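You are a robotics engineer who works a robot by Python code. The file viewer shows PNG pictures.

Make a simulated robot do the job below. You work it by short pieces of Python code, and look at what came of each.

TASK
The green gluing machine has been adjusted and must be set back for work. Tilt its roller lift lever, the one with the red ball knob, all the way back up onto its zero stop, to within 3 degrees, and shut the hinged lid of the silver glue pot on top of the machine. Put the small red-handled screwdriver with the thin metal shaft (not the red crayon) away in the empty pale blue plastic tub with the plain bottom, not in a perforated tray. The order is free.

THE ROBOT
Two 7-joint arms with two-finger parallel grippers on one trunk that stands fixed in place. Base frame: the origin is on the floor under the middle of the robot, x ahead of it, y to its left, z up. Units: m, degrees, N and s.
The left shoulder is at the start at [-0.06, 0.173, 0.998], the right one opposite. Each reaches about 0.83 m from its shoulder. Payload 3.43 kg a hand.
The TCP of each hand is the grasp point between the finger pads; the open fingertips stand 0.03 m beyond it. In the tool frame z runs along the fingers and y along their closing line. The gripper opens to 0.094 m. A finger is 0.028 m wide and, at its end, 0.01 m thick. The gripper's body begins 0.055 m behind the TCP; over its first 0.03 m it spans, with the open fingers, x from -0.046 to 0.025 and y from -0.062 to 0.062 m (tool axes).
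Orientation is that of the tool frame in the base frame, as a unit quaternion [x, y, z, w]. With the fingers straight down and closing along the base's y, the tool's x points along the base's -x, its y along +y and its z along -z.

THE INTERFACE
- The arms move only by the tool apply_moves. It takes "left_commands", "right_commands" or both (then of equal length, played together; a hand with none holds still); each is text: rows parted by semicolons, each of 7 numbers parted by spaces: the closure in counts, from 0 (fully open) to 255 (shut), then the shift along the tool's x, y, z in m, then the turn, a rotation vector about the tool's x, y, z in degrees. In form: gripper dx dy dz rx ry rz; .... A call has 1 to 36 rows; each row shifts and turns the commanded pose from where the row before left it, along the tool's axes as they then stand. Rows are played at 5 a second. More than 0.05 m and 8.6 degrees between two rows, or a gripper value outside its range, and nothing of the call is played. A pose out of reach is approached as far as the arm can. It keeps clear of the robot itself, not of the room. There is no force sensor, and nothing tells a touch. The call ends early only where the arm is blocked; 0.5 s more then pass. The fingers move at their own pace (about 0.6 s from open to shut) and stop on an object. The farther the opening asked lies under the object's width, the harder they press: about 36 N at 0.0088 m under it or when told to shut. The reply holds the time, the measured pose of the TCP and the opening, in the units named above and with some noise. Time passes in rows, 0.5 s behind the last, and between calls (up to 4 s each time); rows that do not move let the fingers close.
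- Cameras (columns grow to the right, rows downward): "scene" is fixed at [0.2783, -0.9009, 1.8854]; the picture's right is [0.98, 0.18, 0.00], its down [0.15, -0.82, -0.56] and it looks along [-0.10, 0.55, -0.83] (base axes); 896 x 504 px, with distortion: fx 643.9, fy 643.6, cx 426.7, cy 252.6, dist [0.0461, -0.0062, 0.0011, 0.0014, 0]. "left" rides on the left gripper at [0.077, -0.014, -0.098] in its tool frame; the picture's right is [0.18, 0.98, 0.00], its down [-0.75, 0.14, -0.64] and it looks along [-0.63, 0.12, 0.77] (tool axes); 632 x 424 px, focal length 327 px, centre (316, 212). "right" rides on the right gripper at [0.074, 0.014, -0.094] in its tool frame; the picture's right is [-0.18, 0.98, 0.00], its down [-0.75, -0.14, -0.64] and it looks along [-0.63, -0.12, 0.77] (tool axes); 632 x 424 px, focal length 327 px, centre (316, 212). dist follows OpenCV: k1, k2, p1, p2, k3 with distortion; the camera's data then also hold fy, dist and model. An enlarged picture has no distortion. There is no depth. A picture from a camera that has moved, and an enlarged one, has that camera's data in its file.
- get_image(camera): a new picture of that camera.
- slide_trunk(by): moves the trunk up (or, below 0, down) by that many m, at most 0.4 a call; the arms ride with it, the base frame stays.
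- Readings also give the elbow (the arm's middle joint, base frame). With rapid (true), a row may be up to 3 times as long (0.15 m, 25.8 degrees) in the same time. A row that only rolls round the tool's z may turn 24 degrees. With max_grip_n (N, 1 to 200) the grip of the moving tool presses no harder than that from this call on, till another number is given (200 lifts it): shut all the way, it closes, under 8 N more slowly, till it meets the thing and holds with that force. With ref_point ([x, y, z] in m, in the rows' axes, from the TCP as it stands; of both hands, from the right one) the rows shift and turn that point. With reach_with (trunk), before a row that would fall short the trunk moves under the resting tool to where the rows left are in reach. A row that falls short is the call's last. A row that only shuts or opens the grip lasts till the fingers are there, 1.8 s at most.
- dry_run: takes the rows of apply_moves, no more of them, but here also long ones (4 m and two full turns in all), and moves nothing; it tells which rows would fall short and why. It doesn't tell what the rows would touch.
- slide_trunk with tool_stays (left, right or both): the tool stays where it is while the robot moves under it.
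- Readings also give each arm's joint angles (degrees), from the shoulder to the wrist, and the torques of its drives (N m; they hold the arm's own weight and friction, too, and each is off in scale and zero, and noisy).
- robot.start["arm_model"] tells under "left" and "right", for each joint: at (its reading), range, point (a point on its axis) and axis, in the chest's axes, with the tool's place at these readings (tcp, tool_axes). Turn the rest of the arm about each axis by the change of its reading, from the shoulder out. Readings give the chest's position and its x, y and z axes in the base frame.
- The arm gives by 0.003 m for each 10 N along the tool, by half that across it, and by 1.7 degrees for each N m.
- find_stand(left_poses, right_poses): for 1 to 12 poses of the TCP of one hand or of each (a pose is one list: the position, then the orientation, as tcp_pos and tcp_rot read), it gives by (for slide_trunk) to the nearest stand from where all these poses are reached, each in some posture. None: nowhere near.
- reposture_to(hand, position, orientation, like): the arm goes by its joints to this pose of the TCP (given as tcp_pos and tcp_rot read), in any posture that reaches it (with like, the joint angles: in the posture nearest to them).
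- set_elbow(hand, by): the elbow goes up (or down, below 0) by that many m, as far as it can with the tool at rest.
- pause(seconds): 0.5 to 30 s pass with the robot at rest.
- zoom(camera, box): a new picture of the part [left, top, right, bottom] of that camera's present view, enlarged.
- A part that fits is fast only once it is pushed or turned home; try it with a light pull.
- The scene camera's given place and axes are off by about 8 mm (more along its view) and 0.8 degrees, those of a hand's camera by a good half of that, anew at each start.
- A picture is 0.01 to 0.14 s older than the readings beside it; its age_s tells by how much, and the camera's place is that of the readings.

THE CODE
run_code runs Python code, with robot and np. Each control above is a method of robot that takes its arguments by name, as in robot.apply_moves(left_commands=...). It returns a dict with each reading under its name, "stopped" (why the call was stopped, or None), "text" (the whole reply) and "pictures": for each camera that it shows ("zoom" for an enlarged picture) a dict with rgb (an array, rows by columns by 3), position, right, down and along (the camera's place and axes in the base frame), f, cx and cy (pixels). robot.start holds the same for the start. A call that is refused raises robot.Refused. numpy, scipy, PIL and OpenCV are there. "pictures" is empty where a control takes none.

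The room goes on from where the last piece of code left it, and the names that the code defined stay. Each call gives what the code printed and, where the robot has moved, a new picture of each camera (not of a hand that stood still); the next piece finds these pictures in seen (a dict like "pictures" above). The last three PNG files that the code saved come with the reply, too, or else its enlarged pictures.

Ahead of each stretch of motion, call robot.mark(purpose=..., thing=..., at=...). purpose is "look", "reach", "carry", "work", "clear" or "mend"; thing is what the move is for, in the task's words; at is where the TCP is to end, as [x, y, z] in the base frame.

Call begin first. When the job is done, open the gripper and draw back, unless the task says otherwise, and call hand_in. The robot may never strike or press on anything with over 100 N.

Request:
begin()

```text
The code runs in /workdir/runs/start0.
clock: 0.0
left_tcp_pos: [0.3029, 0.173, 1.2005]
left_tcp_rot: [0.0, 1.0, 0.0, 0.0]
left_finger_gap: 0.0937
left_joint angles: [-20.3, 4.0, 8.2, 71.2, -23.0, 105.5, 20.9]
left_joint torques: [-4.32, -8.83, 3.09, -7.67, 0.03, 0.03, -0.01]
left_elbow: [0.0364, 0.2597, 1.2942]
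right_tcp_pos: [0.0263, -0.4313, 1.2011]
right_tcp_rot: [0.0, 1.0, 0.0, 0.0]
right_finger_gap: 0.094
right_joint angles: [46.5, -31.8, -8.8, 89.6, -9.1, 100.3, -59.7]
right_joint torques: [1.8, -3.88, 0.89, -3.71, -0.02, 0.02, 0.01]
right_elbow: [-0.1166, -0.1822, 1.3171]
trunk travel left (down, up): [-0.275, 0.06]
chest position: [-0.0897, -0.0005, 1.0034]
chest axes: [[0.9891, 0.0, -0.1472], [0.0, 1.0, 0.0], [0.1472, 0.0, 0.9891]]
at 0 s; pictures: scene, right, left
```

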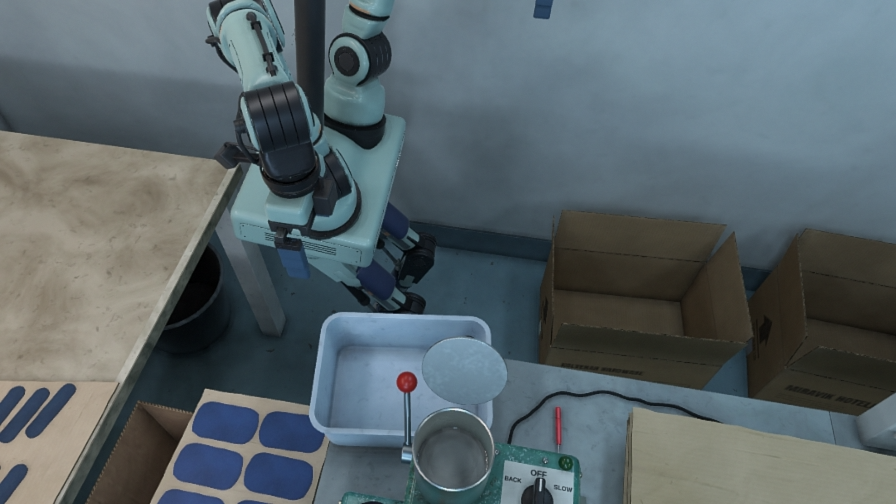

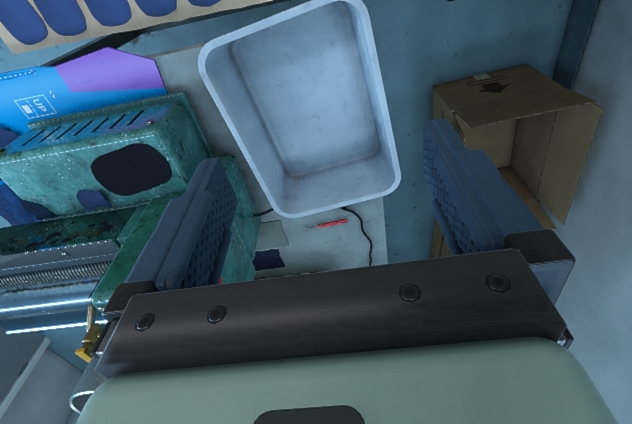

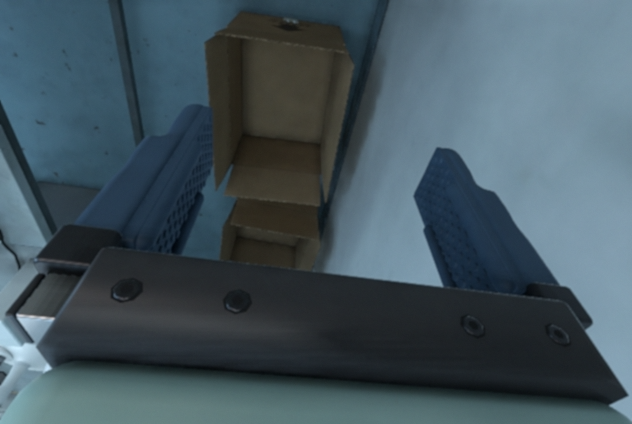

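```python
import json
print(robot.start.keys())
print(robot.start['arm_model'])
for k,v in robot.start['pictures'].items():
    print(k,{a:b for a,b in v.items() if a!='rgb'})
from PIL import Image
def save(p,name,scale=1):
    im=Image.fromarray(np.asarray(p['rgb']).astype('uint8'))
    if scale!=1: im=im.resize((int(im.width*scale),int(im.height*scale)),Image.LANCZOS)
    im.save(name)
z1=robot.zoom(camera='scene',box=[290,290,660,504])
z2=robot.zoom(camera='scene',box=[370,330,530,504])
z3=robot.zoom(camera='scene',box=[490,380,650,504])
for z in (z1,z2,z3):
    print({a:b for a,b in z['pictures']['zoom'].items() if a!='rgb'}, z['pictures']['zoom']['rgb'].shape)
```

```text
dict_keys(['stopped', 'text', 'clock', 'left_tcp_pos', 'left_tcp_rot', 'left_finger_gap', 'left_joint angles', 'left_joint torques', 'left_elbow', 'right_tcp_pos', 'right_tcp_rot', 'right_finger_gap', 'right_joint angles', 'right_joint torques', 'right_elbow', 'trunk travel left (down, up)', 'chest position', 'chest axes', 'pictures', 'arm_model'])
{'left': {'at': [-20.3, 4.04, 8.17, 71.22, -23.04, 105.48, 20.86], 'range': [[-129.0, 129.0], [-84.0, 118.0], [-147.0, 147.0], [2.0, 147.0], [-164.0, 164.0], [-115.0, 115.0], [-172.0, 172.0]], 'point': [[0.03, 0.1192, -0.1485], [0.03, 0.1734, 0.0], [0.0364, 0.2043, 0.0914], [0.0824, 0.2596, 0.3083], [0.1557, 0.243, 0.3767], [0.328, 0.1736, 0.457], [0.3383, 0.1735, 0.3877]], 'axis': [[0.0, 0.3429, 0.9394], [0.347, 0.881, -0.3216], [-0.0661, -0.3191, -0.9454], [0.4764, 0.8225, -0.3109], [-0.8514, 0.3432, -0.3967], [0.3524, 0.9344, 0.0519], [-0.1472, 0.0005, 0.9891]], 'slides': [False, False, False, False, False, False, False], 'tcp': [0.3582, 0.1735, 0.2542], 'tool_axes': [[-0.9891, 0.0002, -0.1472], [0.0002, 1.0, -0.0005], [0.1472, -0.0005, -0.9891]]}, 'right':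 {'at': [46.5, -31.78, -8.82, 89.57, -9.06, 100.3, -59.73], 'range': [[-129.0, 129.0], [-84.0, 118.0], [-147.0, 147.0], [2.0, 147.0], [-164.0, 164.0], [-115.0, 115.0], [-172.0, 172.0]], 'point': [[0.03, -0.1192, -0.1485], [0.03, -0.1734, 0.0], [-0.0051, -0.1669, 0.0899], [-0.0703, -0.1819, 0.3083], [-0.0391, -0.2602, 0.3651], [0.0549, -0.4321, 0.4159], [0.0653, -0.4321, 0.3466]], 'axis': [[0.0, 0.3429, -0.9394], [0.7254, 0.6466, 0.236], [-0.3625, 0.0673, 0.9296], [0.8065, 0.5225, 0.2767], [0.4644, -0.8494, 0.2507], [0.8541, 0.5044, 0.1272], [0.1477, -0.0006, -0.9891]], 'slides': [False, False, False, False, False, False, False], 'tcp': [0.0852, -0.4322, 0.2131], 'tool_axes': [[-0.9891, -0.0005, -0.1477], [-0.0004, 1.0, -0.0007], [0.1477, -0.0006, -0.9891]]}}
scene {'position': array([ 0.2783, -0.9009,  1.8854]), 'right': array([0.9844, 0.1759, 0.    ]), 'down': array([ 0.1458, -0.8162, -0.5591]), 'along': array([-0.0983,  0.5503, -0.8291]), 'f': 643.9, 'cx': 426.7, 'cy': 252.6, 'fy': 643.6, 'dist': array([ 0.0461, -0.0062,  0.0011,  0.0014,  0.    ]), 'model': 'radial', 'age_s': 0.073}
right {'position': array([-0.0478, -0.4177,  1.2959]), 'right': array([0.1827, 0.9832, 0.    ]), 'down': array([ 0.753, -0.14 ,  0.643]), 'along': array([ 0.6322, -0.1175, -0.7659]), 'f': 326.9, 'cx': 316.0, 'cy': 212.0, 'age_s': 0.015}
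left {'position': array([0.2247, 0.1593, 1.2966]), 'right': array([-1.827e-01,  9.831e-01,  1.000e-04]), 'down': array([0.7536, 0.14  , 0.6423]), 'along': array([ 0.6314,  0.1175, -0.7665]), 'f': 326.9, 'cx': 316.0, 'cy': 212.0, 'age_s': 0.037}
{'position': array([ 0.2783, -0.9009,  1.8854]), 'right': array([0.9844, 0.1759, 0.    ]), 'down': array([ 0.1458, -0.8162, -0.5591]), 'along': array([-0.0983,  0.5503, -0.8291]), 'f': 1533.4, 'cx': 334.8, 'cy': -88.3, 'age_s': 0.073} (506, 896, 3)
{'position': array([ 0.2783, -0.9009,  1.8854]), 'right': array([0.9844, 0.1759, 0.    ]), 'down': array([ 0.1458, -0.8162, -0.5591]), 'along': array([-0.0983,  0.5503, -0.8291]), 'f': 1889.7, 'cx': 379.8, 'cy': -226.6, 'age_s': 0.073} (506, 896, 3)
{'position': array([ 0.2783, -0.9009,  1.8854]), 'right': array([0.9844, 0.1759, 0.    ]), 'down': array([ 0.1458, -0.8162, -0.5591]), 'along': array([-0.0983,  0.5503, -0.8291]), 'f': 2646.8, 'cx': -135.8, 'cy': -519.3, 'age_s': 0.073} (506, 896, 3)
at 0 s; pictures: 002_zoom.png, 003_zoom.png, 004_zoom.png
```

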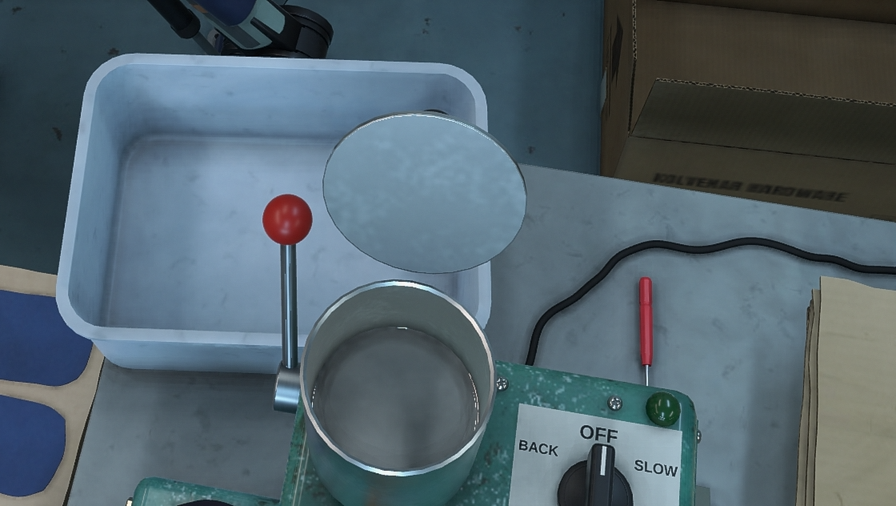

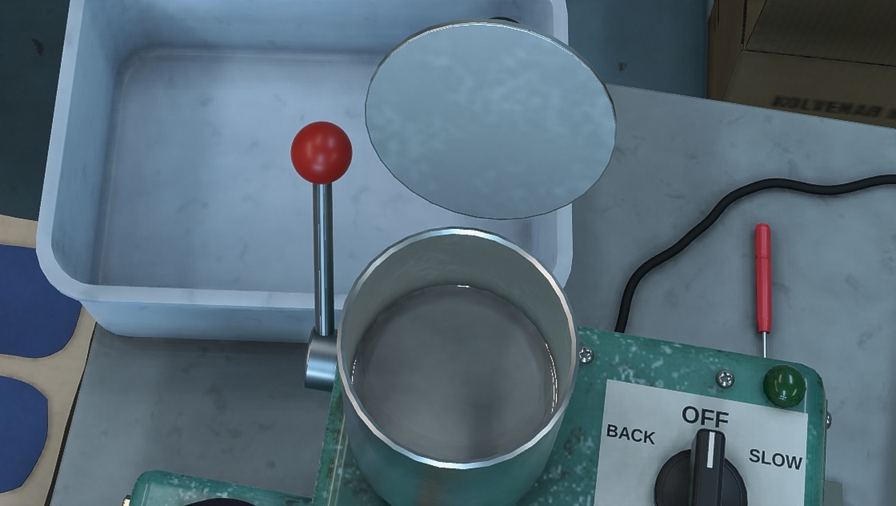

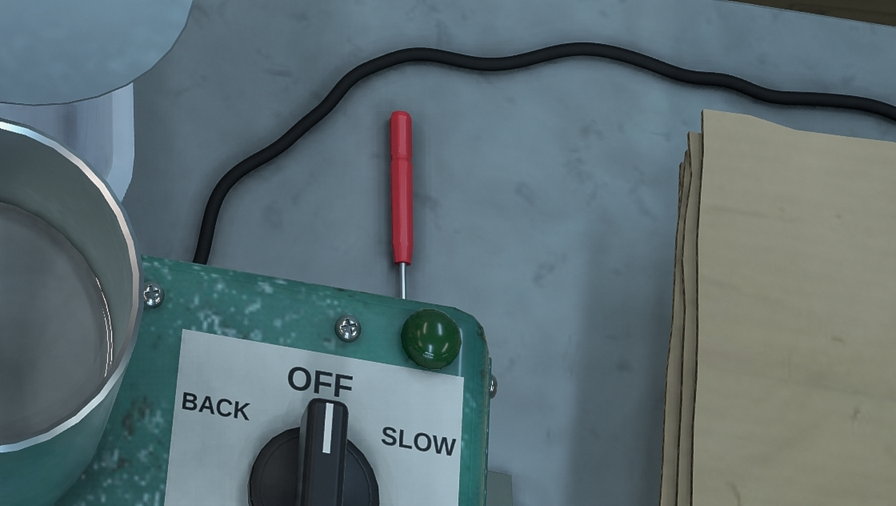

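```python
r0=robot.get_image(camera='right')['pictures']['right']
save(r0,'r0.png',2)
za=robot.zoom(camera='right',box=[230,170,410,290])['pictures']['zoom']
zb=robot.zoom(camera='right',box=[0,60,320,424])['pictures']['zoom']
save(za,'za.png');save(zb,'zb.png')
for z in (za,zb): print({a:b for a,b in z.items() if a!='rgb'}, z['rgb'].shape)
```

```text
{'position': array([-0.0478, -0.4177,  1.2959]), 'right': array([0.1827, 0.9832, 0.    ]), 'down': array([ 0.753, -0.14 ,  0.643]), 'along': array([ 0.6322, -0.1175, -0.7659]), 'f': 1147.8, 'cx': 302.0, 'cy': 148.8, 'age_s': 0.015} (424, 632, 3)
{'position': array([-0.0478, -0.4177,  1.2959]), 'right': array([0.1827, 0.9832, 0.    ]), 'down': array([ 0.753, -0.14 ,  0.643]), 'along': array([ 0.6322, -0.1175, -0.7659]), 'f': 380.8, 'cx': 368.1, 'cy': 177.1, 'age_s': 0.015} (424, 632, 3)
at 0 s; pictures: r0.png, za.png, zb.png
```

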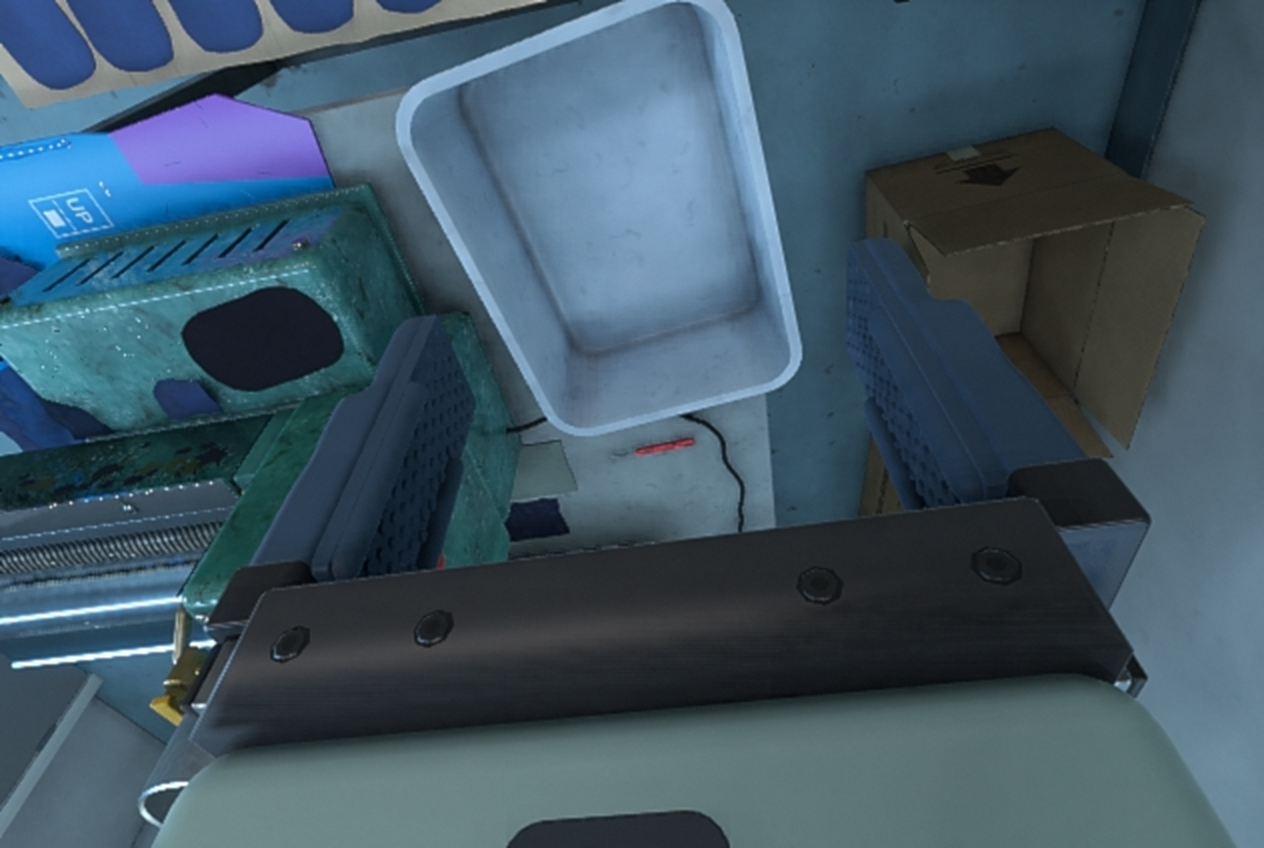

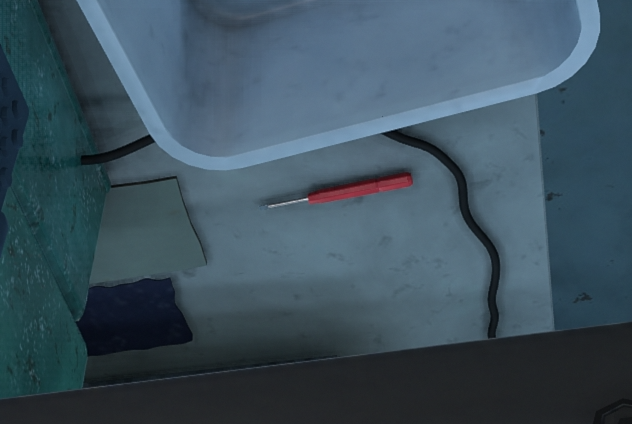

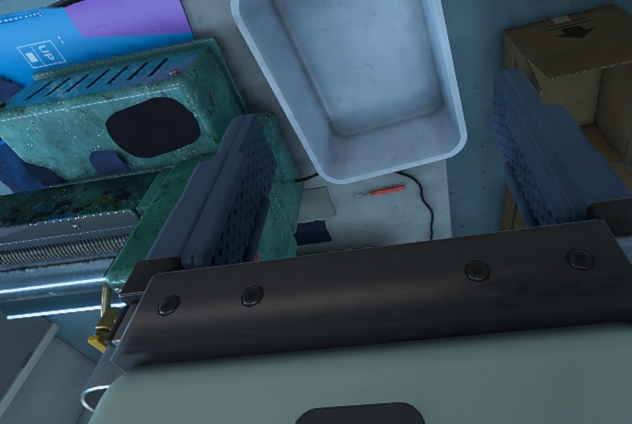

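```python
import cv2
from scipy.spatial.transform import Rotation as R
np.set_printoptions(precision=4,suppress=True)
def ray(p,u,v):
    if 'dist' in p and p.get('dist') is not None:
        K=np.array([[p['f'],0,p['cx']],[0,p.get('fy',p['f']),p['cy']],[0,0,1]])
        x,y=cv2.undistortPoints(np.array([[[u,v]]],float),K,np.array(p['dist']))[0,0]
    else:
        x=(u-p['cx'])/p['f'];y=(v-p['cy'])/p['f']
    d=np.array(p['right'])*x+np.array(p['down'])*y+np.array(p['along'])
    return np.array(p['position'],float),d/np.linalg.norm(d)
def tri(*obs):
    A=np.zeros((3,3));b=np.zeros(3);rs=[]
    for p,u,v in obs:
        o,d=ray(p,u,v);M=np.eye(3)-np.outer(d,d);A+=M;b+=M@o;rs.append((o,M))
    X=np.linalg.solve(A,b)
    return X,[round(float(np.linalg.norm(M@(X-o))),4) for o,M in rs]
def onz(p,u,v,z):
    o,d=ray(p,u,v);return o+d*(z-o[2])/d[2]
def proj(p,X):
    d=np.array(X)-p['position'];x=d@p['right']/(d@p['along']);y=d@p['down']/(d@p['along'])
    if 'dist' in p and p.get('dist') is not None:
        k1,k2,p1,p2,k3=p['dist'];r2=x*x+y*y;g=1+k1*r2+k2*r2*r2
        x,y=x*g+2*p1*x*y+p2*(r2+2*x*x),y*g+p1*(r2+2*y*y)+2*p2*x*y
    return np.array([p['f']*x+p['cx'],p.get('fy',p['f'])*y+p['cy']])
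Z1,Z2,Z3=[z['pictures']['zoom'] for z in (z1,z2,z3)]
S0=robot.start['pictures']['scene']
print('handle end',tri((Z3,401,112),(za,412,179)))
print('junction',tri((Z3,403,263),(za,309,198)))
# tub corners
print('tub +x+y',tri((Z1,475,73),(r0,793/2,378/2)))
print('tub -x-y',tri((Z1,67,325),(r0,403/2,103/2)))
print('tub -x+y',tri((Z1,103,62),(r0,722/2,0)))
print('cable',tri((Z3,415,52),(za,455,170)))
```

```text
handle end (array([ 0.4395, -0.4382,  0.7498]), [0.0011, 0.0011])
junction (array([ 0.4449, -0.5056,  0.7484]), [0.001, 0.001])
tub +x+y (array([ 0.2866, -0.346 ,  0.8609]), [0.0005, 0.0005])
tub -x-y (array([ 0.034 , -0.5822,  0.845 ]), [0.0011, 0.0011])
tub -x+y (array([ 0.0111, -0.3811,  0.8579]), [0.0051, 0.0051])
cable (array([ 0.4435, -0.4087,  0.7445]), [0.0012, 0.0012])
at 0 s; pictures: none, as the robot has not moved
```

```python
zc=robot.zoom(camera='right',box=[40,290,200,424])['pictures']['zoom']
zd=robot.zoom(camera='scene',box=[370,360,470,480])['pictures']['zoom']
ze=robot.zoom(camera='scene',box=[400,325,530,435])['pictures']['zoom']
save(zc,'zc.png');save(zd,'zd.png');save(ze,'ze.png')
for z in (zc,zd,ze): print({a:b for a,b in z.items() if a in('f','cx','cy')}, z['rgb'].shape)
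```

```text
{'f': 1034.4, 'cx': 936.2, 'cy': -246.8} (424, 632, 3)
{'f': 2740.6, 'cx': 476.5, 'cy': -456.5} (506, 896, 3)
{'f': 2974.2, 'cx': 271.6, 'cy': -333.7} (506, 896, 3)
at 0 s; pictures: zc.png, zd.png, ze.png
```

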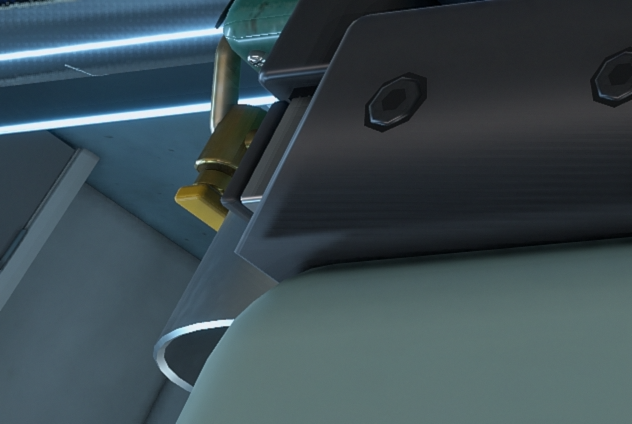

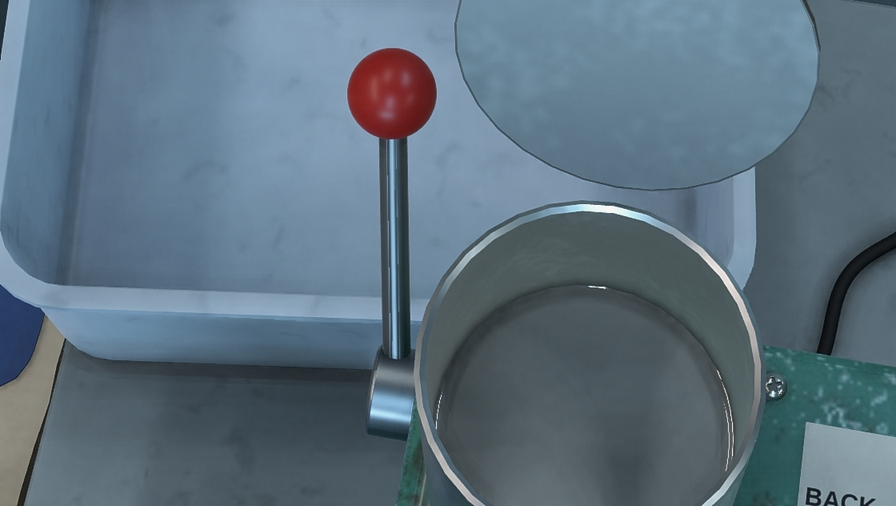

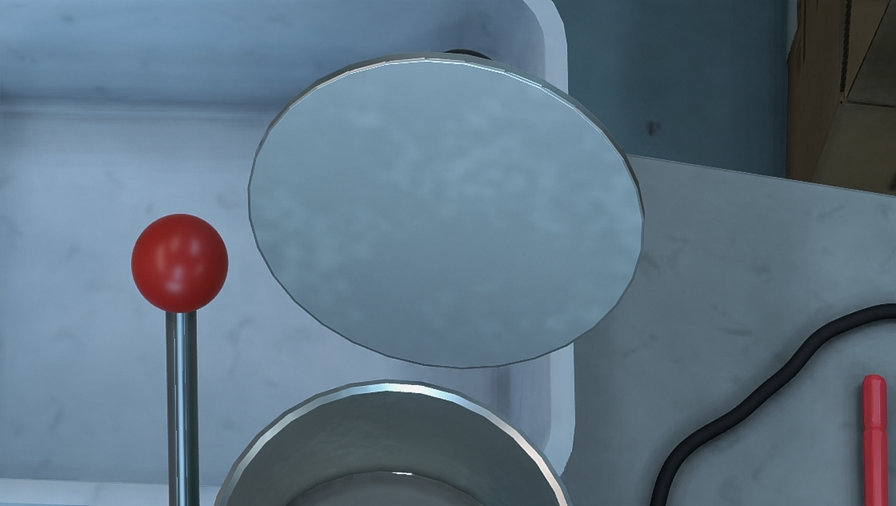

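```python
from scipy.optimize import least_squares
rimS=[(Z2,457,227),(Z2,336,345),(Z2,578,350),(Z2,450,469),(Z2,375,262),(Z2,545,265),(Z2,375,437),(Z2,540,437)]
rimR=[(zc,153,352),(zc,170,333),(zc,200,323),(zc,232,319),(zc,165,374),(zc,190,392)]
def res(q):
    return [np.linalg.norm(onz(p,u,v,q[2])[:2]-q[:2])-q[3] for p,u,v in rimS+rimR]
s=least_squares(res,[0.27,-0.68,1.15,0.045]);print(s.x,s.fun)
for z in (0.95,1.0,1.05,1.1,1.15):
    print(z,'knob',onz(zd,392,93,z),'r',44.5/zd['f']*((onz(zd,392,93,z)-zd['position'])@zd['along']),'hub',onz(zd,392,395,z))
print(onz(Z1,690,395,1.0),onz(Z1,690,395,1.05))
print(robot.find_stand(right_poses=[[0.442,-0.47,0.765,0.7071,0.7071,0,0],[0.15,-0.46,0.85,0.7071,0.7071,0,0]]))
```

```text
[ 0.2695 -0.6781  1.1729  0.0449] [ 0.0005  0.0022 -0.0006  0.0015  0.0001  0.0001  0.0026  0.     -0.0014
 -0.0015 -0.0011 -0.0006 -0.0014 -0.0004]
0.95 knob [ 0.1795 -0.522   0.95  ] r 0.0161358046626028 hub [ 0.2006 -0.6292  0.95  ]
1.0 knob [ 0.1848 -0.5423  1.    ] r 0.015273296395412143 hub [ 0.2047 -0.6437  1.    ]
1.05 knob [ 0.1901 -0.5625  1.05  ] r 0.014410788128221485 hub [ 0.2089 -0.6582  1.05  ]
1.1 knob [ 0.1953 -0.5828  1.1   ] r 0.013548279861030828 hub [ 0.213  -0.6728  1.1   ]
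1.15 knob [ 0.2006 -0.603   1.15  ] r 0.012685771593840175 hub [ 0.2172 -0.6873  1.15  ]
[ 0.433  -0.6069  1.    ] [ 0.4243 -0.6235  1.05  ]
{'stopped': None, 'text': 'by: 0.0', 'by': 0.0, 'pictures': {}}
at 0 s; pictures: scene
```

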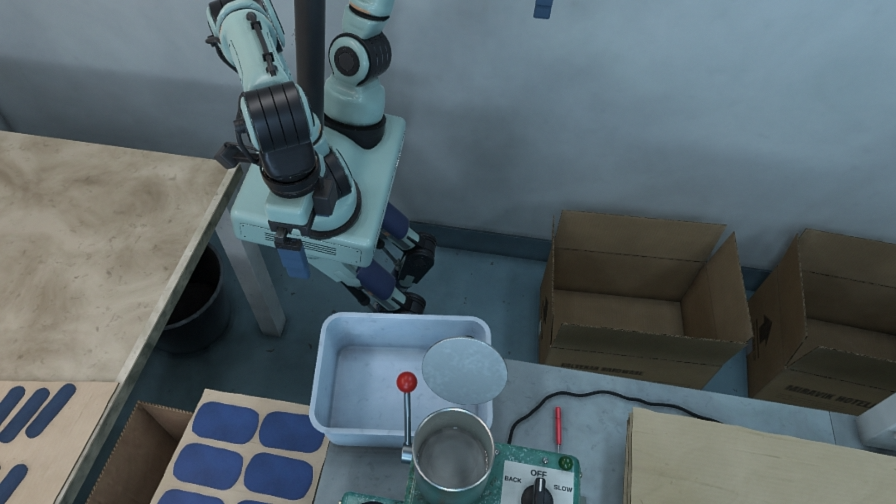

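```python
from scipy.spatial.transform import Slerp
from scipy.interpolate import CubicSpline, PchipInterpolator
def ori(az,pitch,roll=0):
    # fingers down, then leaned by pitch toward azimuth az (deg); camera on the back side
    return R.from_euler('z',az,degrees=True)*R.from_euler('y',-pitch,degrees=True)*R.from_quat([0,1,0,0])*R.from_euler('z',roll,degrees=True)
cmd={'p':np.array(robot.start['right_tcp_pos'],float),'R':R.from_quat(robot.start['right_tcp_rot']),'g':0}
def rows_from(poses):
    p,Q=cmd['p'],cmd['R'];out=[]
    for (pp,QQ,g) in poses:
        d=Q.inv().apply(np.array(pp)-p);r=(Q.inv()*QQ).as_rotvec(degrees=True)
        out.append('%d %.5f %.5f %.5f %.3f %.3f %.3f'%(round(g),*d,*r));p,Q=np.array(pp),QQ
    return '; '.join(out)
def path(wps,step=0.035,ang=7.0,ease=True):
    # wps: list of (p,R,g); smooth curve through them from the commanded pose
    P=np.array([cmd['p']]+[w[0] for w in wps],float);Q=[cmd['R']]+[w[1] for w in wps];G=[cmd['g']]+[w[2] for w in wps]
    L=[0]
    for i in range(1,len(P)):
        L.append(L[-1]+max(np.linalg.norm(P[i]-P[i-1])/step,np.degrees((Q[i-1].inv()*Q[i]).magnitude())/ang,1e-3))
    L=np.array(L);f=PchipInterpolator(L,P) if len(P)>2 else (lambda t:P[0]+(P[1]-P[0])*t/L[1])
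    sl=Slerp(L,R.concatenate(Q))
    n=int(np.ceil(L[-1]))+(2 if ease else 0)
    while True:
        w=np.ones(n)
        if ease and n>=4: w[0]=w[-1]=0.35;w[1]=w[-2]=0.75
        t=np.minimum(np.cumsum(w)/w.sum()*L[-1],L[-1])
        out=[(np.array(f(x)),sl(x),float(np.interp(x,L,G))) for x in t]
        pp=np.array([P[0]]+[o[0] for o in out])
        if np.linalg.norm(np.diff(pp,axis=0),axis=1).max()<0.048: return out
        n+=1
last=None
def show(r):
    for k in ('stopped','clock','right_tcp_pos','right_tcp_rot','right_finger_gap','right_joint angles','right_joint torques','right_elbow'): print(k,r.get(k))
def go(poses,**kw):
    global last
    r=robot.apply_moves(right_commands=rows_from(poses),**kw);last=r
    cmd['p'],cmd['R'],cmd['g']=np.array(poses[-1][0]),poses[-1][1],poses[-1][2]
    show(r)
    print('err',np.array(r['right_tcp_pos'])-cmd['p'],(R.from_quat(r['right_tcp_rot'])*cmd['R'].inv()).as_rotvec(degrees=True))
    if r['stopped']: print(r['text'])
    return r
def dry(poses):
    print(len(poses),robot.dry_run(right_commands=rows_from(poses))['text'])
def handcam(p,Q):
    return {'position':np.array(p)+Q.apply([0.074,0.014,-0.094]),'right':Q.apply([-0.1827,0.9832,0]),'down':Q.apply([-0.753,-0.14,-0.643]),'along':Q.apply([-0.6322,-0.1175,0.7659]),'f':326.9,'cx':316,'cy':212}
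pts={'knob':[0.19,-0.5625,1.05],'knob2':[0.2,-0.6,1.15],'hub':[0.205,-0.645,1.0],'rim':[0.27,-0.633,1.173],'lidtop':[0.27,-0.585,1.25]}
for p,Q in (([0.11,-0.46,1.2],ori(-55,40)),([0.11,-0.46,1.2],ori(-55,30)),([0.10,-0.48,1.2],ori(-45,35)),([0.12,-0.46,1.2],ori(-60,45))):
    c=handcam(p,Q);print(c['position'],{k:proj(c,v).round() for k,v in pts.items()})
    dry(path([(p,Q,0)]))
```

```text
[ 0.0543 -0.356   1.2244] {'knob': array([324.,  58.]), 'knob2': array([328., 186.]), 'hub': array([295.,  67.]), 'rim': array([373., 216.]), 'lidtop': array([417., 289.])}
12 every row is in reach
[ 0.0578 -0.361   1.2444] {'knob': array([331.,  99.]), 'knob2': array([333., 219.]), 'hub': array([304., 112.]), 'rim': array([378., 255.]), 'lidtop': array([426., 330.])}
11 every row is in reach
[ 0.0289 -0.3891  1.2346] {'knob': array([325.,  74.]), 'knob2': array([320., 200.]), 'hub': array([285.,  84.]), 'rim': array([357., 237.]), 'lidtop': array([406., 311.])}
11 every row is in reach
[ 0.0727 -0.3501  1.2141] {'knob': array([323.,  30.]), 'knob2': array([331., 167.]), 'hub': array([298.,  38.]), 'rim': array([381., 195.]), 'lidtop': array([425., 270.])}
13 every row is in reach
at 0 s; pictures: scene
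```

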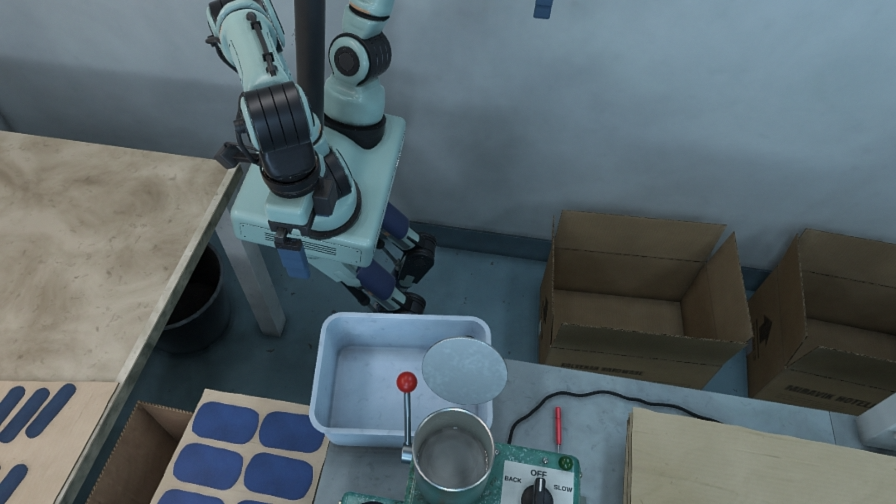

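```python
robot.mark(purpose='reach',thing='roller lift lever',at=[0.11,-0.47,1.18])
r=go(path([([0.11,-0.47,1.18],ori(-55,38),0)]))
r1=robot.get_image(camera='right')['pictures']['right'];save(r1,'r1.png',2)
```

```text
stopped None
clock 3.0
right_tcp_pos [0.1098, -0.4703, 1.179]
right_tcp_rot [0.436, 0.838, -0.15, 0.291]
right_finger_gap 0.094
right_joint angles [65.5, -42.6, 2.8, 112.2, 8.2, 51.2, -12.2]
right_joint torques [1.02, -3.28, 0.1, -4.27, 0.05, -0.85, 0.06]
right_elbow [-0.0924, -0.0995, 1.311]
err [-0.0002 -0.0003 -0.001 ] [-0.1106 -0.2422  0.0718]
at 3 s; pictures: scene, right, r1.png
```

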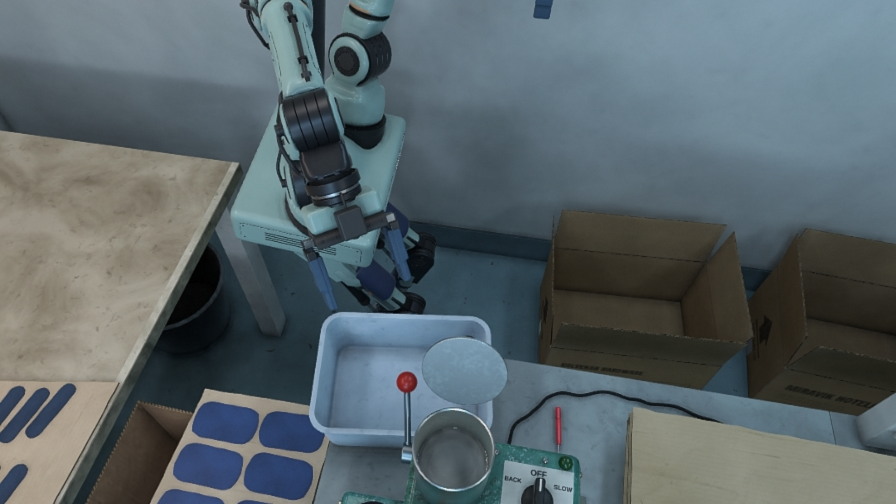

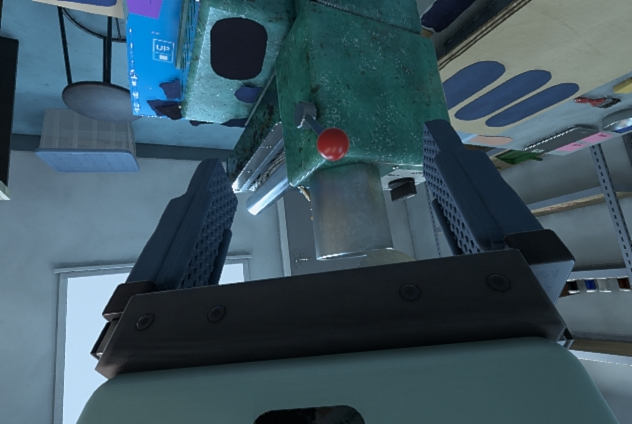

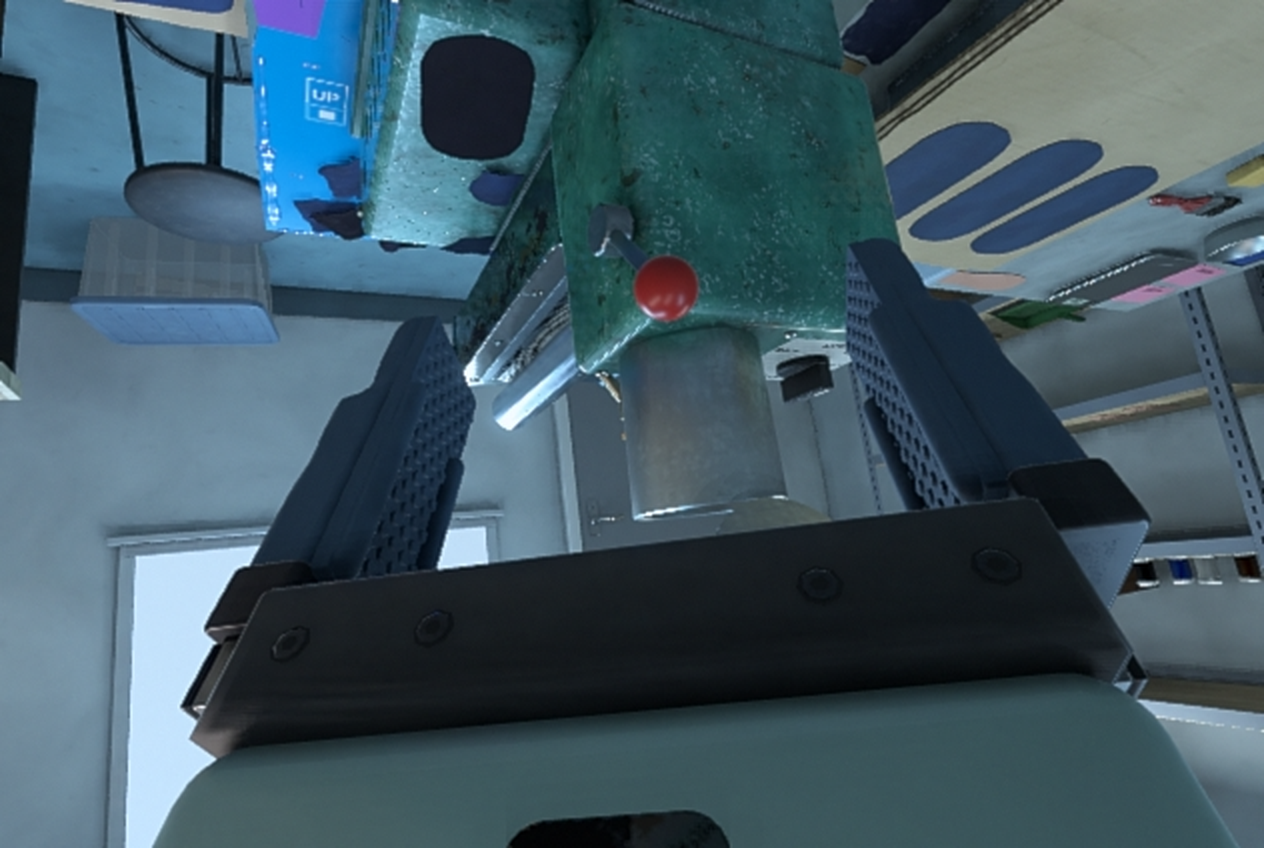

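```python
zf=robot.zoom(camera='right',box=[260,80,390,190])['pictures']['zoom']
zg=robot.zoom(camera='right',box=[280,150,440,280])['pictures']['zoom']
zh=robot.zoom(camera='right',box=[270,85,360,150])['pictures']['zoom']
save(zf,'zf.png',2);save(zg,'zg.png',2);save(zh,'zh.png',2)
for z in (zf,zg,zh): print({a:b for a,b in z.items() if a in('f','cx','cy')}, z['rgb'].shape)
print(tri((zd,392,93),(r1,666/2,288/2)))
print(tri((zd,392,395),(r1,612/2,230/2)))
```

```text
{'f': 1260.1, 'cx': 281.3, 'cy': 508.8} (424, 632, 3)
{'f': 1066.2, 'cx': 172.5, 'cy': 202.2} (424, 632, 3)
{'f': 2132.5, 'cx': 322.5, 'cy': 828.4} (424, 632, 3)
(array([ 0.194 , -0.582 ,  1.0966]), [0.0011, 0.0011])
(array([ 0.2077, -0.652 ,  1.0296]), [0.0006, 0.0006])
at 3 s; pictures: zf.png, zg.png, zh.png
```

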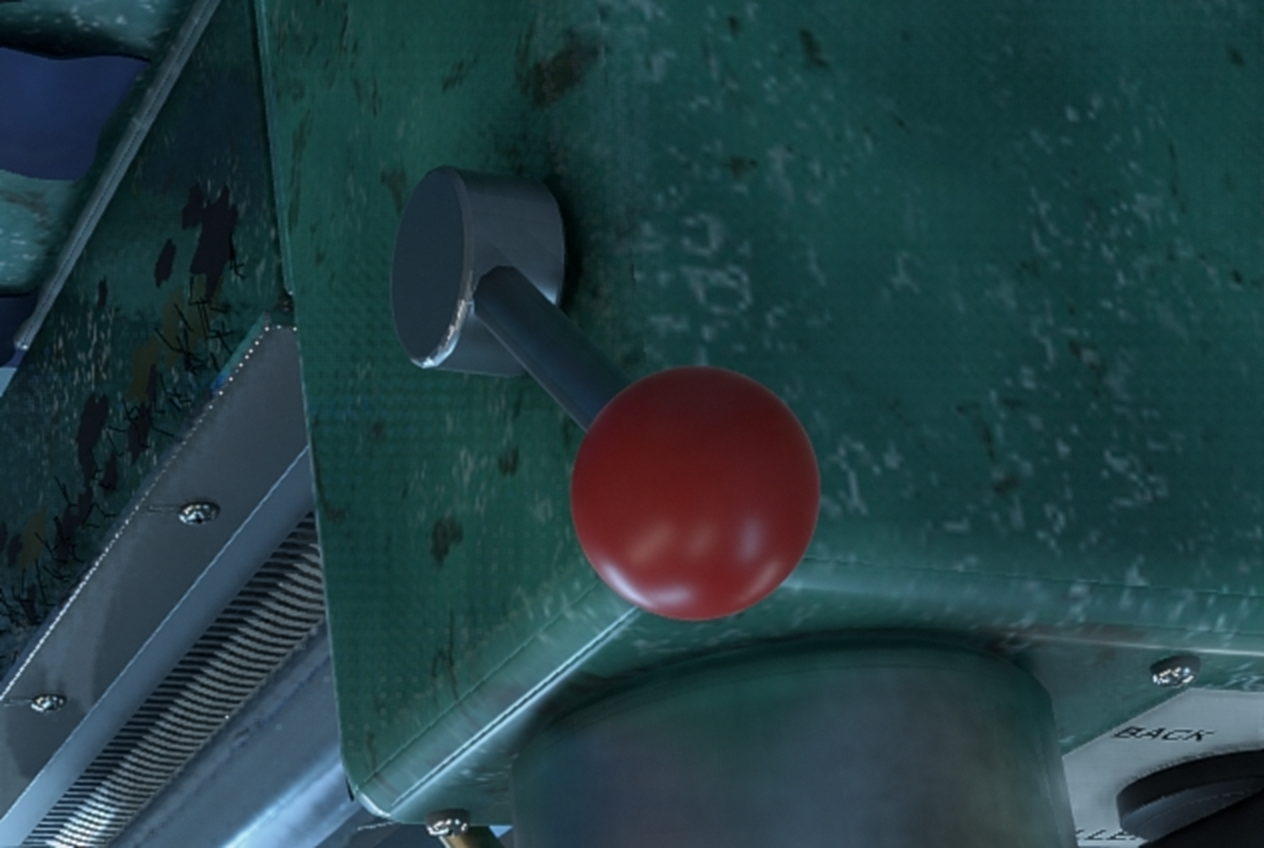

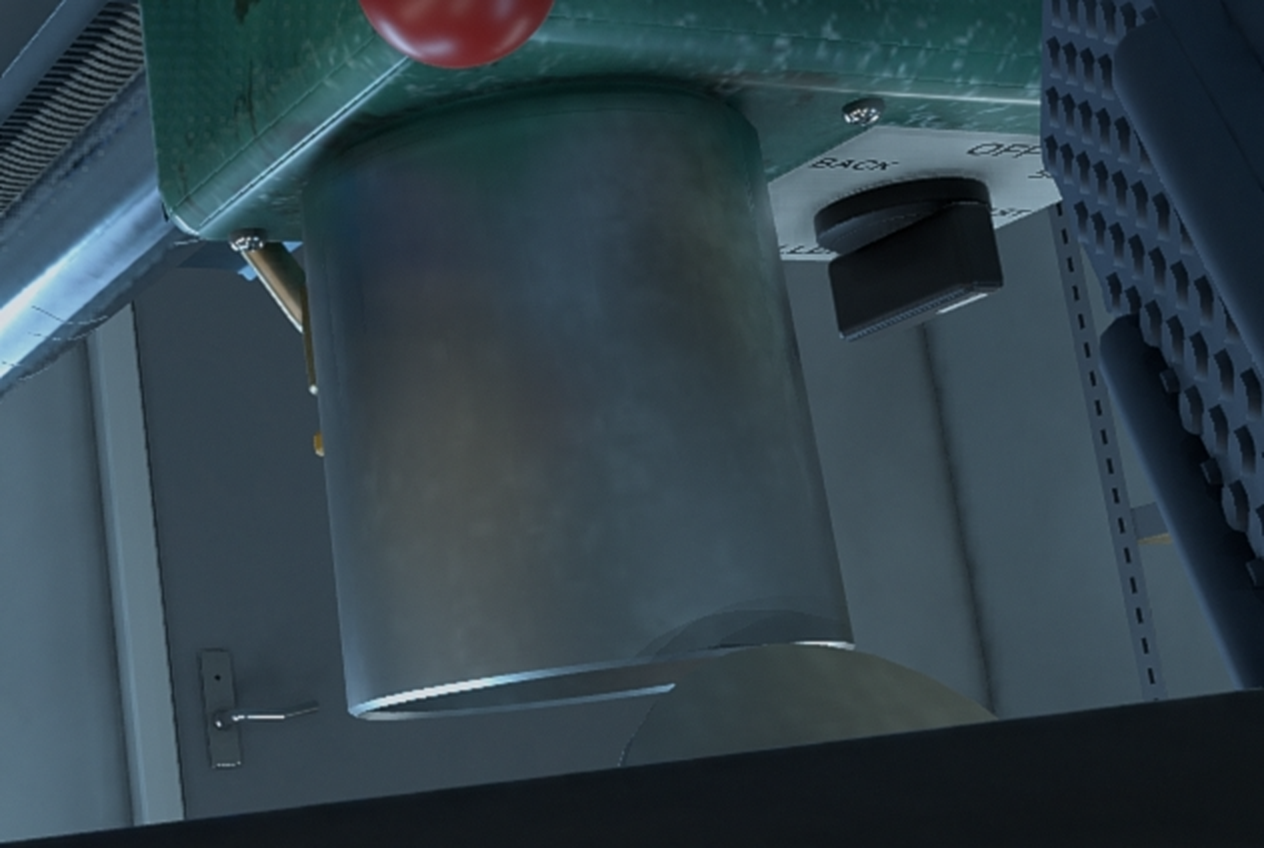

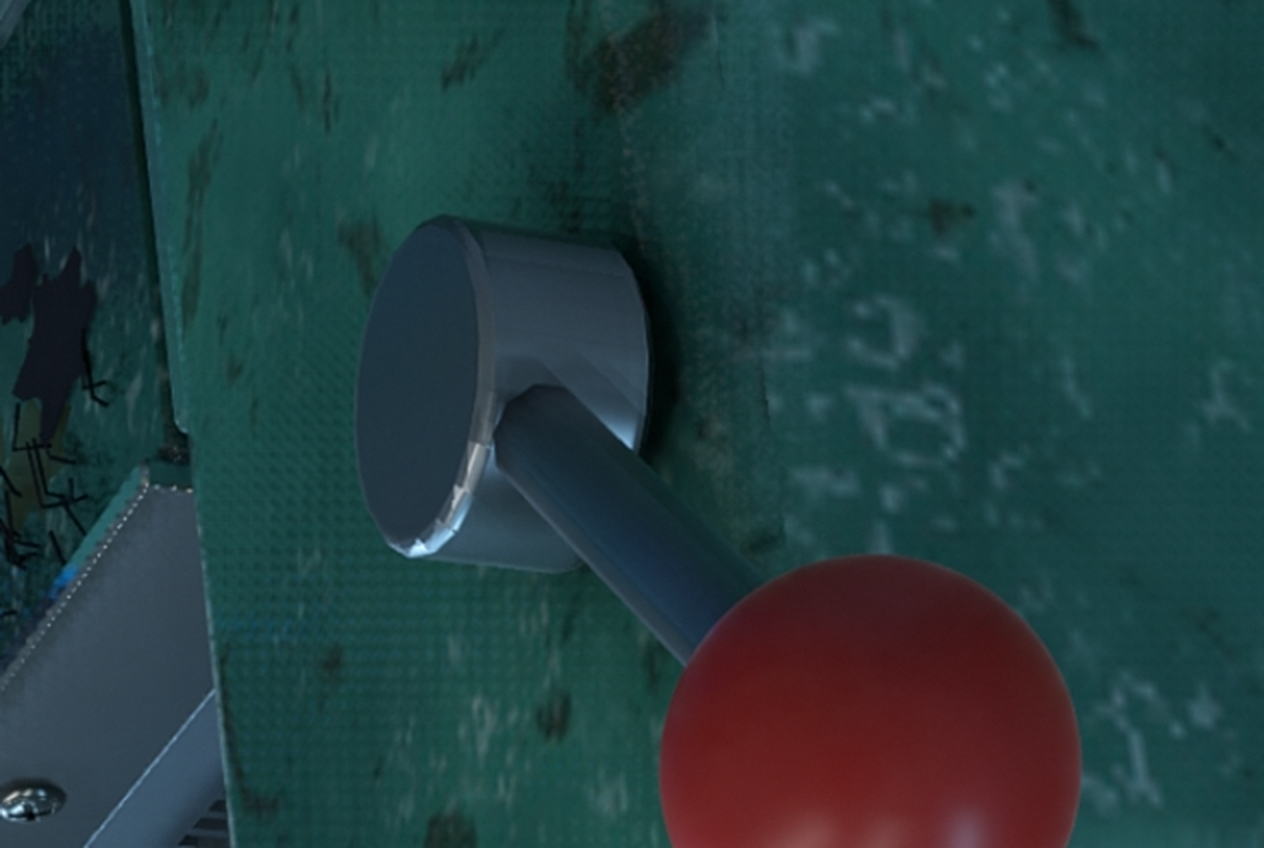

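```python
X,e=tri((Z3,152,294),(zg,862/2,112/2));print('screw',X,e)
X2,e=tri((Z3,183,331),(zg,878/2,126/2));print('label corner',X2,e)
zt=X2[2]
a,b=onz(Z3,183,331,zt),onz(Z3,463,377,zt);print(a,b,np.degrees(np.arctan2(*(b-a)[1::-1])))
a,b=onz(Z3,183,331,zt),onz(Z3,165,505,zt);print(a,b,np.degrees(np.arctan2(*(b-a)[1::-1])))
print('knob',tri((zd,392,93),(zf,695.5/2,492/2)))
print('hub face',tri((zd,377,390),(zh,421/2,385/2)))
print('rod root',tri((zd,397,356),(zh,530/2,425/2)))
# pot rim with the new view
rimR2=[(zg,348/2,710/2),(zg,854/2,646/2)]
for p,u,v in rimR2:
    o,d=ray(p,u,v);c=np.array([0.2695,-0.6781]);t=((c-o[:2])@d[:2])/(d[:2]@d[:2]);P=o+d*t;print(P,np.linalg.norm(P[:2]-c))
# lid disc
lidS=[(248,200),(262,140),(320,82),(430,53),(540,82),(615,145),(645,215),(630,285),(570,345),(465,368),(360,345),(280,282)]
lidR=[(620,765),(640,715),(675,683),(720,655),(790,643),(860,652),(930,676),(995,718)]
def lidres(q):
    c=q[:3];al,az,rad=q[3:]
    n=R.from_euler('z',az,degrees=True).apply([0,np.sin(np.radians(al)),np.cos(np.radians(al))])
    out=[]
    for p,L,k in ((ze,lidS,1),(zg,lidR,2)):
        for u,v in L:
            o,d=ray(p,u/k,v/k);P=o+d*((c-o)@n)/(d@n);out.append(np.linalg.norm(P-c)-rad)
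    return out
s=least_squares(lidres,[0.27,-0.61,1.21,120,0,0.046]);print(s.x,s.fun)
```

```text
screw [ 0.3196 -0.6473  1.0845] [0.002, 0.002]
label corner [ 0.3305 -0.656   1.0833] [0.0015, 0.0015]
[ 0.3317 -0.655   1.0833] [ 0.4152 -0.6538  1.0833] 0.780152110066058
[ 0.3317 -0.655   1.0833] [ 0.332  -0.7057  1.0833] -89.61436546070871
knob (array([ 0.1941, -0.5819,  1.0965]), [0.001, 0.001])
hub face (array([ 0.2012, -0.6522,  1.0297]), [0.0012, 0.0012])
rod root (array([ 0.2059, -0.6431,  1.0376]), [0.0012, 0.0012])
[ 0.2258 -0.7005  1.1806] 0.04911463134183877
[ 0.2992 -0.6527  1.1805] 0.0390531921643005
[  0.2677  -0.6107   1.224  116.5399  -1.5568   0.0476] [-0.0005 -0.0009 -0.001   0.0002  0.0004  0.0005  0.0008 -0.     -0.0002
 -0.0009 -0.0005 -0.0005  0.0016  0.0015  0.0005  0.0004  0.0001 -0.0002
 -0.0001 -0.0011]
at 3 s; pictures: none, as the robot has not moved
```

```python
HUB=np.array([0.194,-0.6522,1.0297]);RAD=0.097
def knob(a): return HUB+RAD*np.array([0,np.sin(np.radians(a)),np.cos(np.radians(a))])
QL=ori(-88,78);zl=QL.apply([0,0,1])
def tcpk(a): return knob(a)-0.016*zl
pre=tcpk(46.5)-0.05*zl
print(pre,zl,QL.apply([1,0,0]))
P1=path([(pre,QL,90)])
P2=[(tcpk(46.5)-0.025*zl,QL,90),(tcpk(46.5),QL,90)]+[(tcpk(a),QL,255) for a in (35,25,15,5,-5)]
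dry(P1+P2)
c=handcam(pre,QL);print(c['position'],proj(c,knob(46.5)),proj(c,HUB))
c=handcam(tcpk(46.5),QL);print(c['position'],proj(c,knob(46.5)),proj(c,HUB))
```

```text
[ 0.1917 -0.5173  1.1102] [ 0.0341 -0.9776 -0.2079] [-0.0073  0.2078 -0.9781]
17 every row is in reach
[ 0.202  -0.4096  1.0574] [315.5316 125.5809] [296.7588  -7.8067]
[ 0.2037 -0.4584  1.047 ] [315.3963 179.8513] [292.2721   4.9335]
at 3 s; pictures: scene
```

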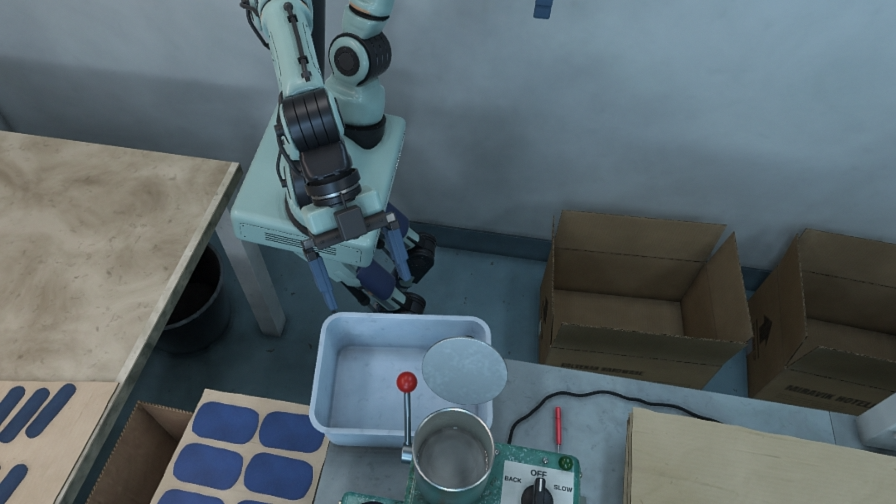

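```python
robot.mark(purpose='reach',thing='roller lift lever',at=list(map(float,tcpk(46.5))))
r=go(P1)
r2=robot.get_image(camera='right')['pictures']['right'];save(r2,'r2.png',2)
def blob(p,guess,rad=60):
    im=np.asarray(p['rgb']).astype(float)
    m=((im[...,0]>1.5*im[...,1])&(im[...,0]>1.35*im[...,2])&(im[...,0]>35)).astype('uint8')
    n,lab,st,ce=cv2.connectedComponentsWithStats(m)
    best=min([i for i in range(1,n) if st[i,4]>30],key=lambda i:np.linalg.norm(ce[i]-guess))
    cnt=max(cv2.findContours((lab==best).astype('uint8'),cv2.RETR_EXTERNAL,cv2.CHAIN_APPROX_NONE)[0],key=len)
    (u,v),rr=cv2.minEnclosingCircle(cnt)
    return u+0.5,v+0.5,rr
k2=blob(r2,proj(r2,knob(46.5)));print(k2,proj(r2,knob(46.5)))
print(tri((zd,392,93),(zf,695.5/2,492/2),(r2,*k2[:2])),tri((zf,695.5/2,492/2),(r2,*k2[:2])))
```

```text
stopped None
clock 7.2
right_tcp_pos [0.1919, -0.5177, 1.1094]
right_tcp_rot [0.541, 0.557, -0.437, 0.454]
right_finger_gap 0.0608
right_joint angles [124.0, -64.7, 51.5, 130.9, -35.0, -1.0, 88.3]
right_joint torques [-4.68, 5.59, -5.4, -3.06, -0.09, 0.08, 0.0]
right_elbow [0.1522, -0.02, 1.1937]
err [ 0.0002 -0.0004 -0.0008] [-0.1125 -0.2566 -0.1255]
(311.0, 138.0, 23.759307861328125) [314.3368 125.7737]
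(array([ 0.1928, -0.5809,  1.0993]), [0.0028, 0.0021, 0.0032]) (array([ 0.1905, -0.5766,  1.1002]), [0.0013, 0.0013])
at 7 s; pictures: scene, right, r2.png
```

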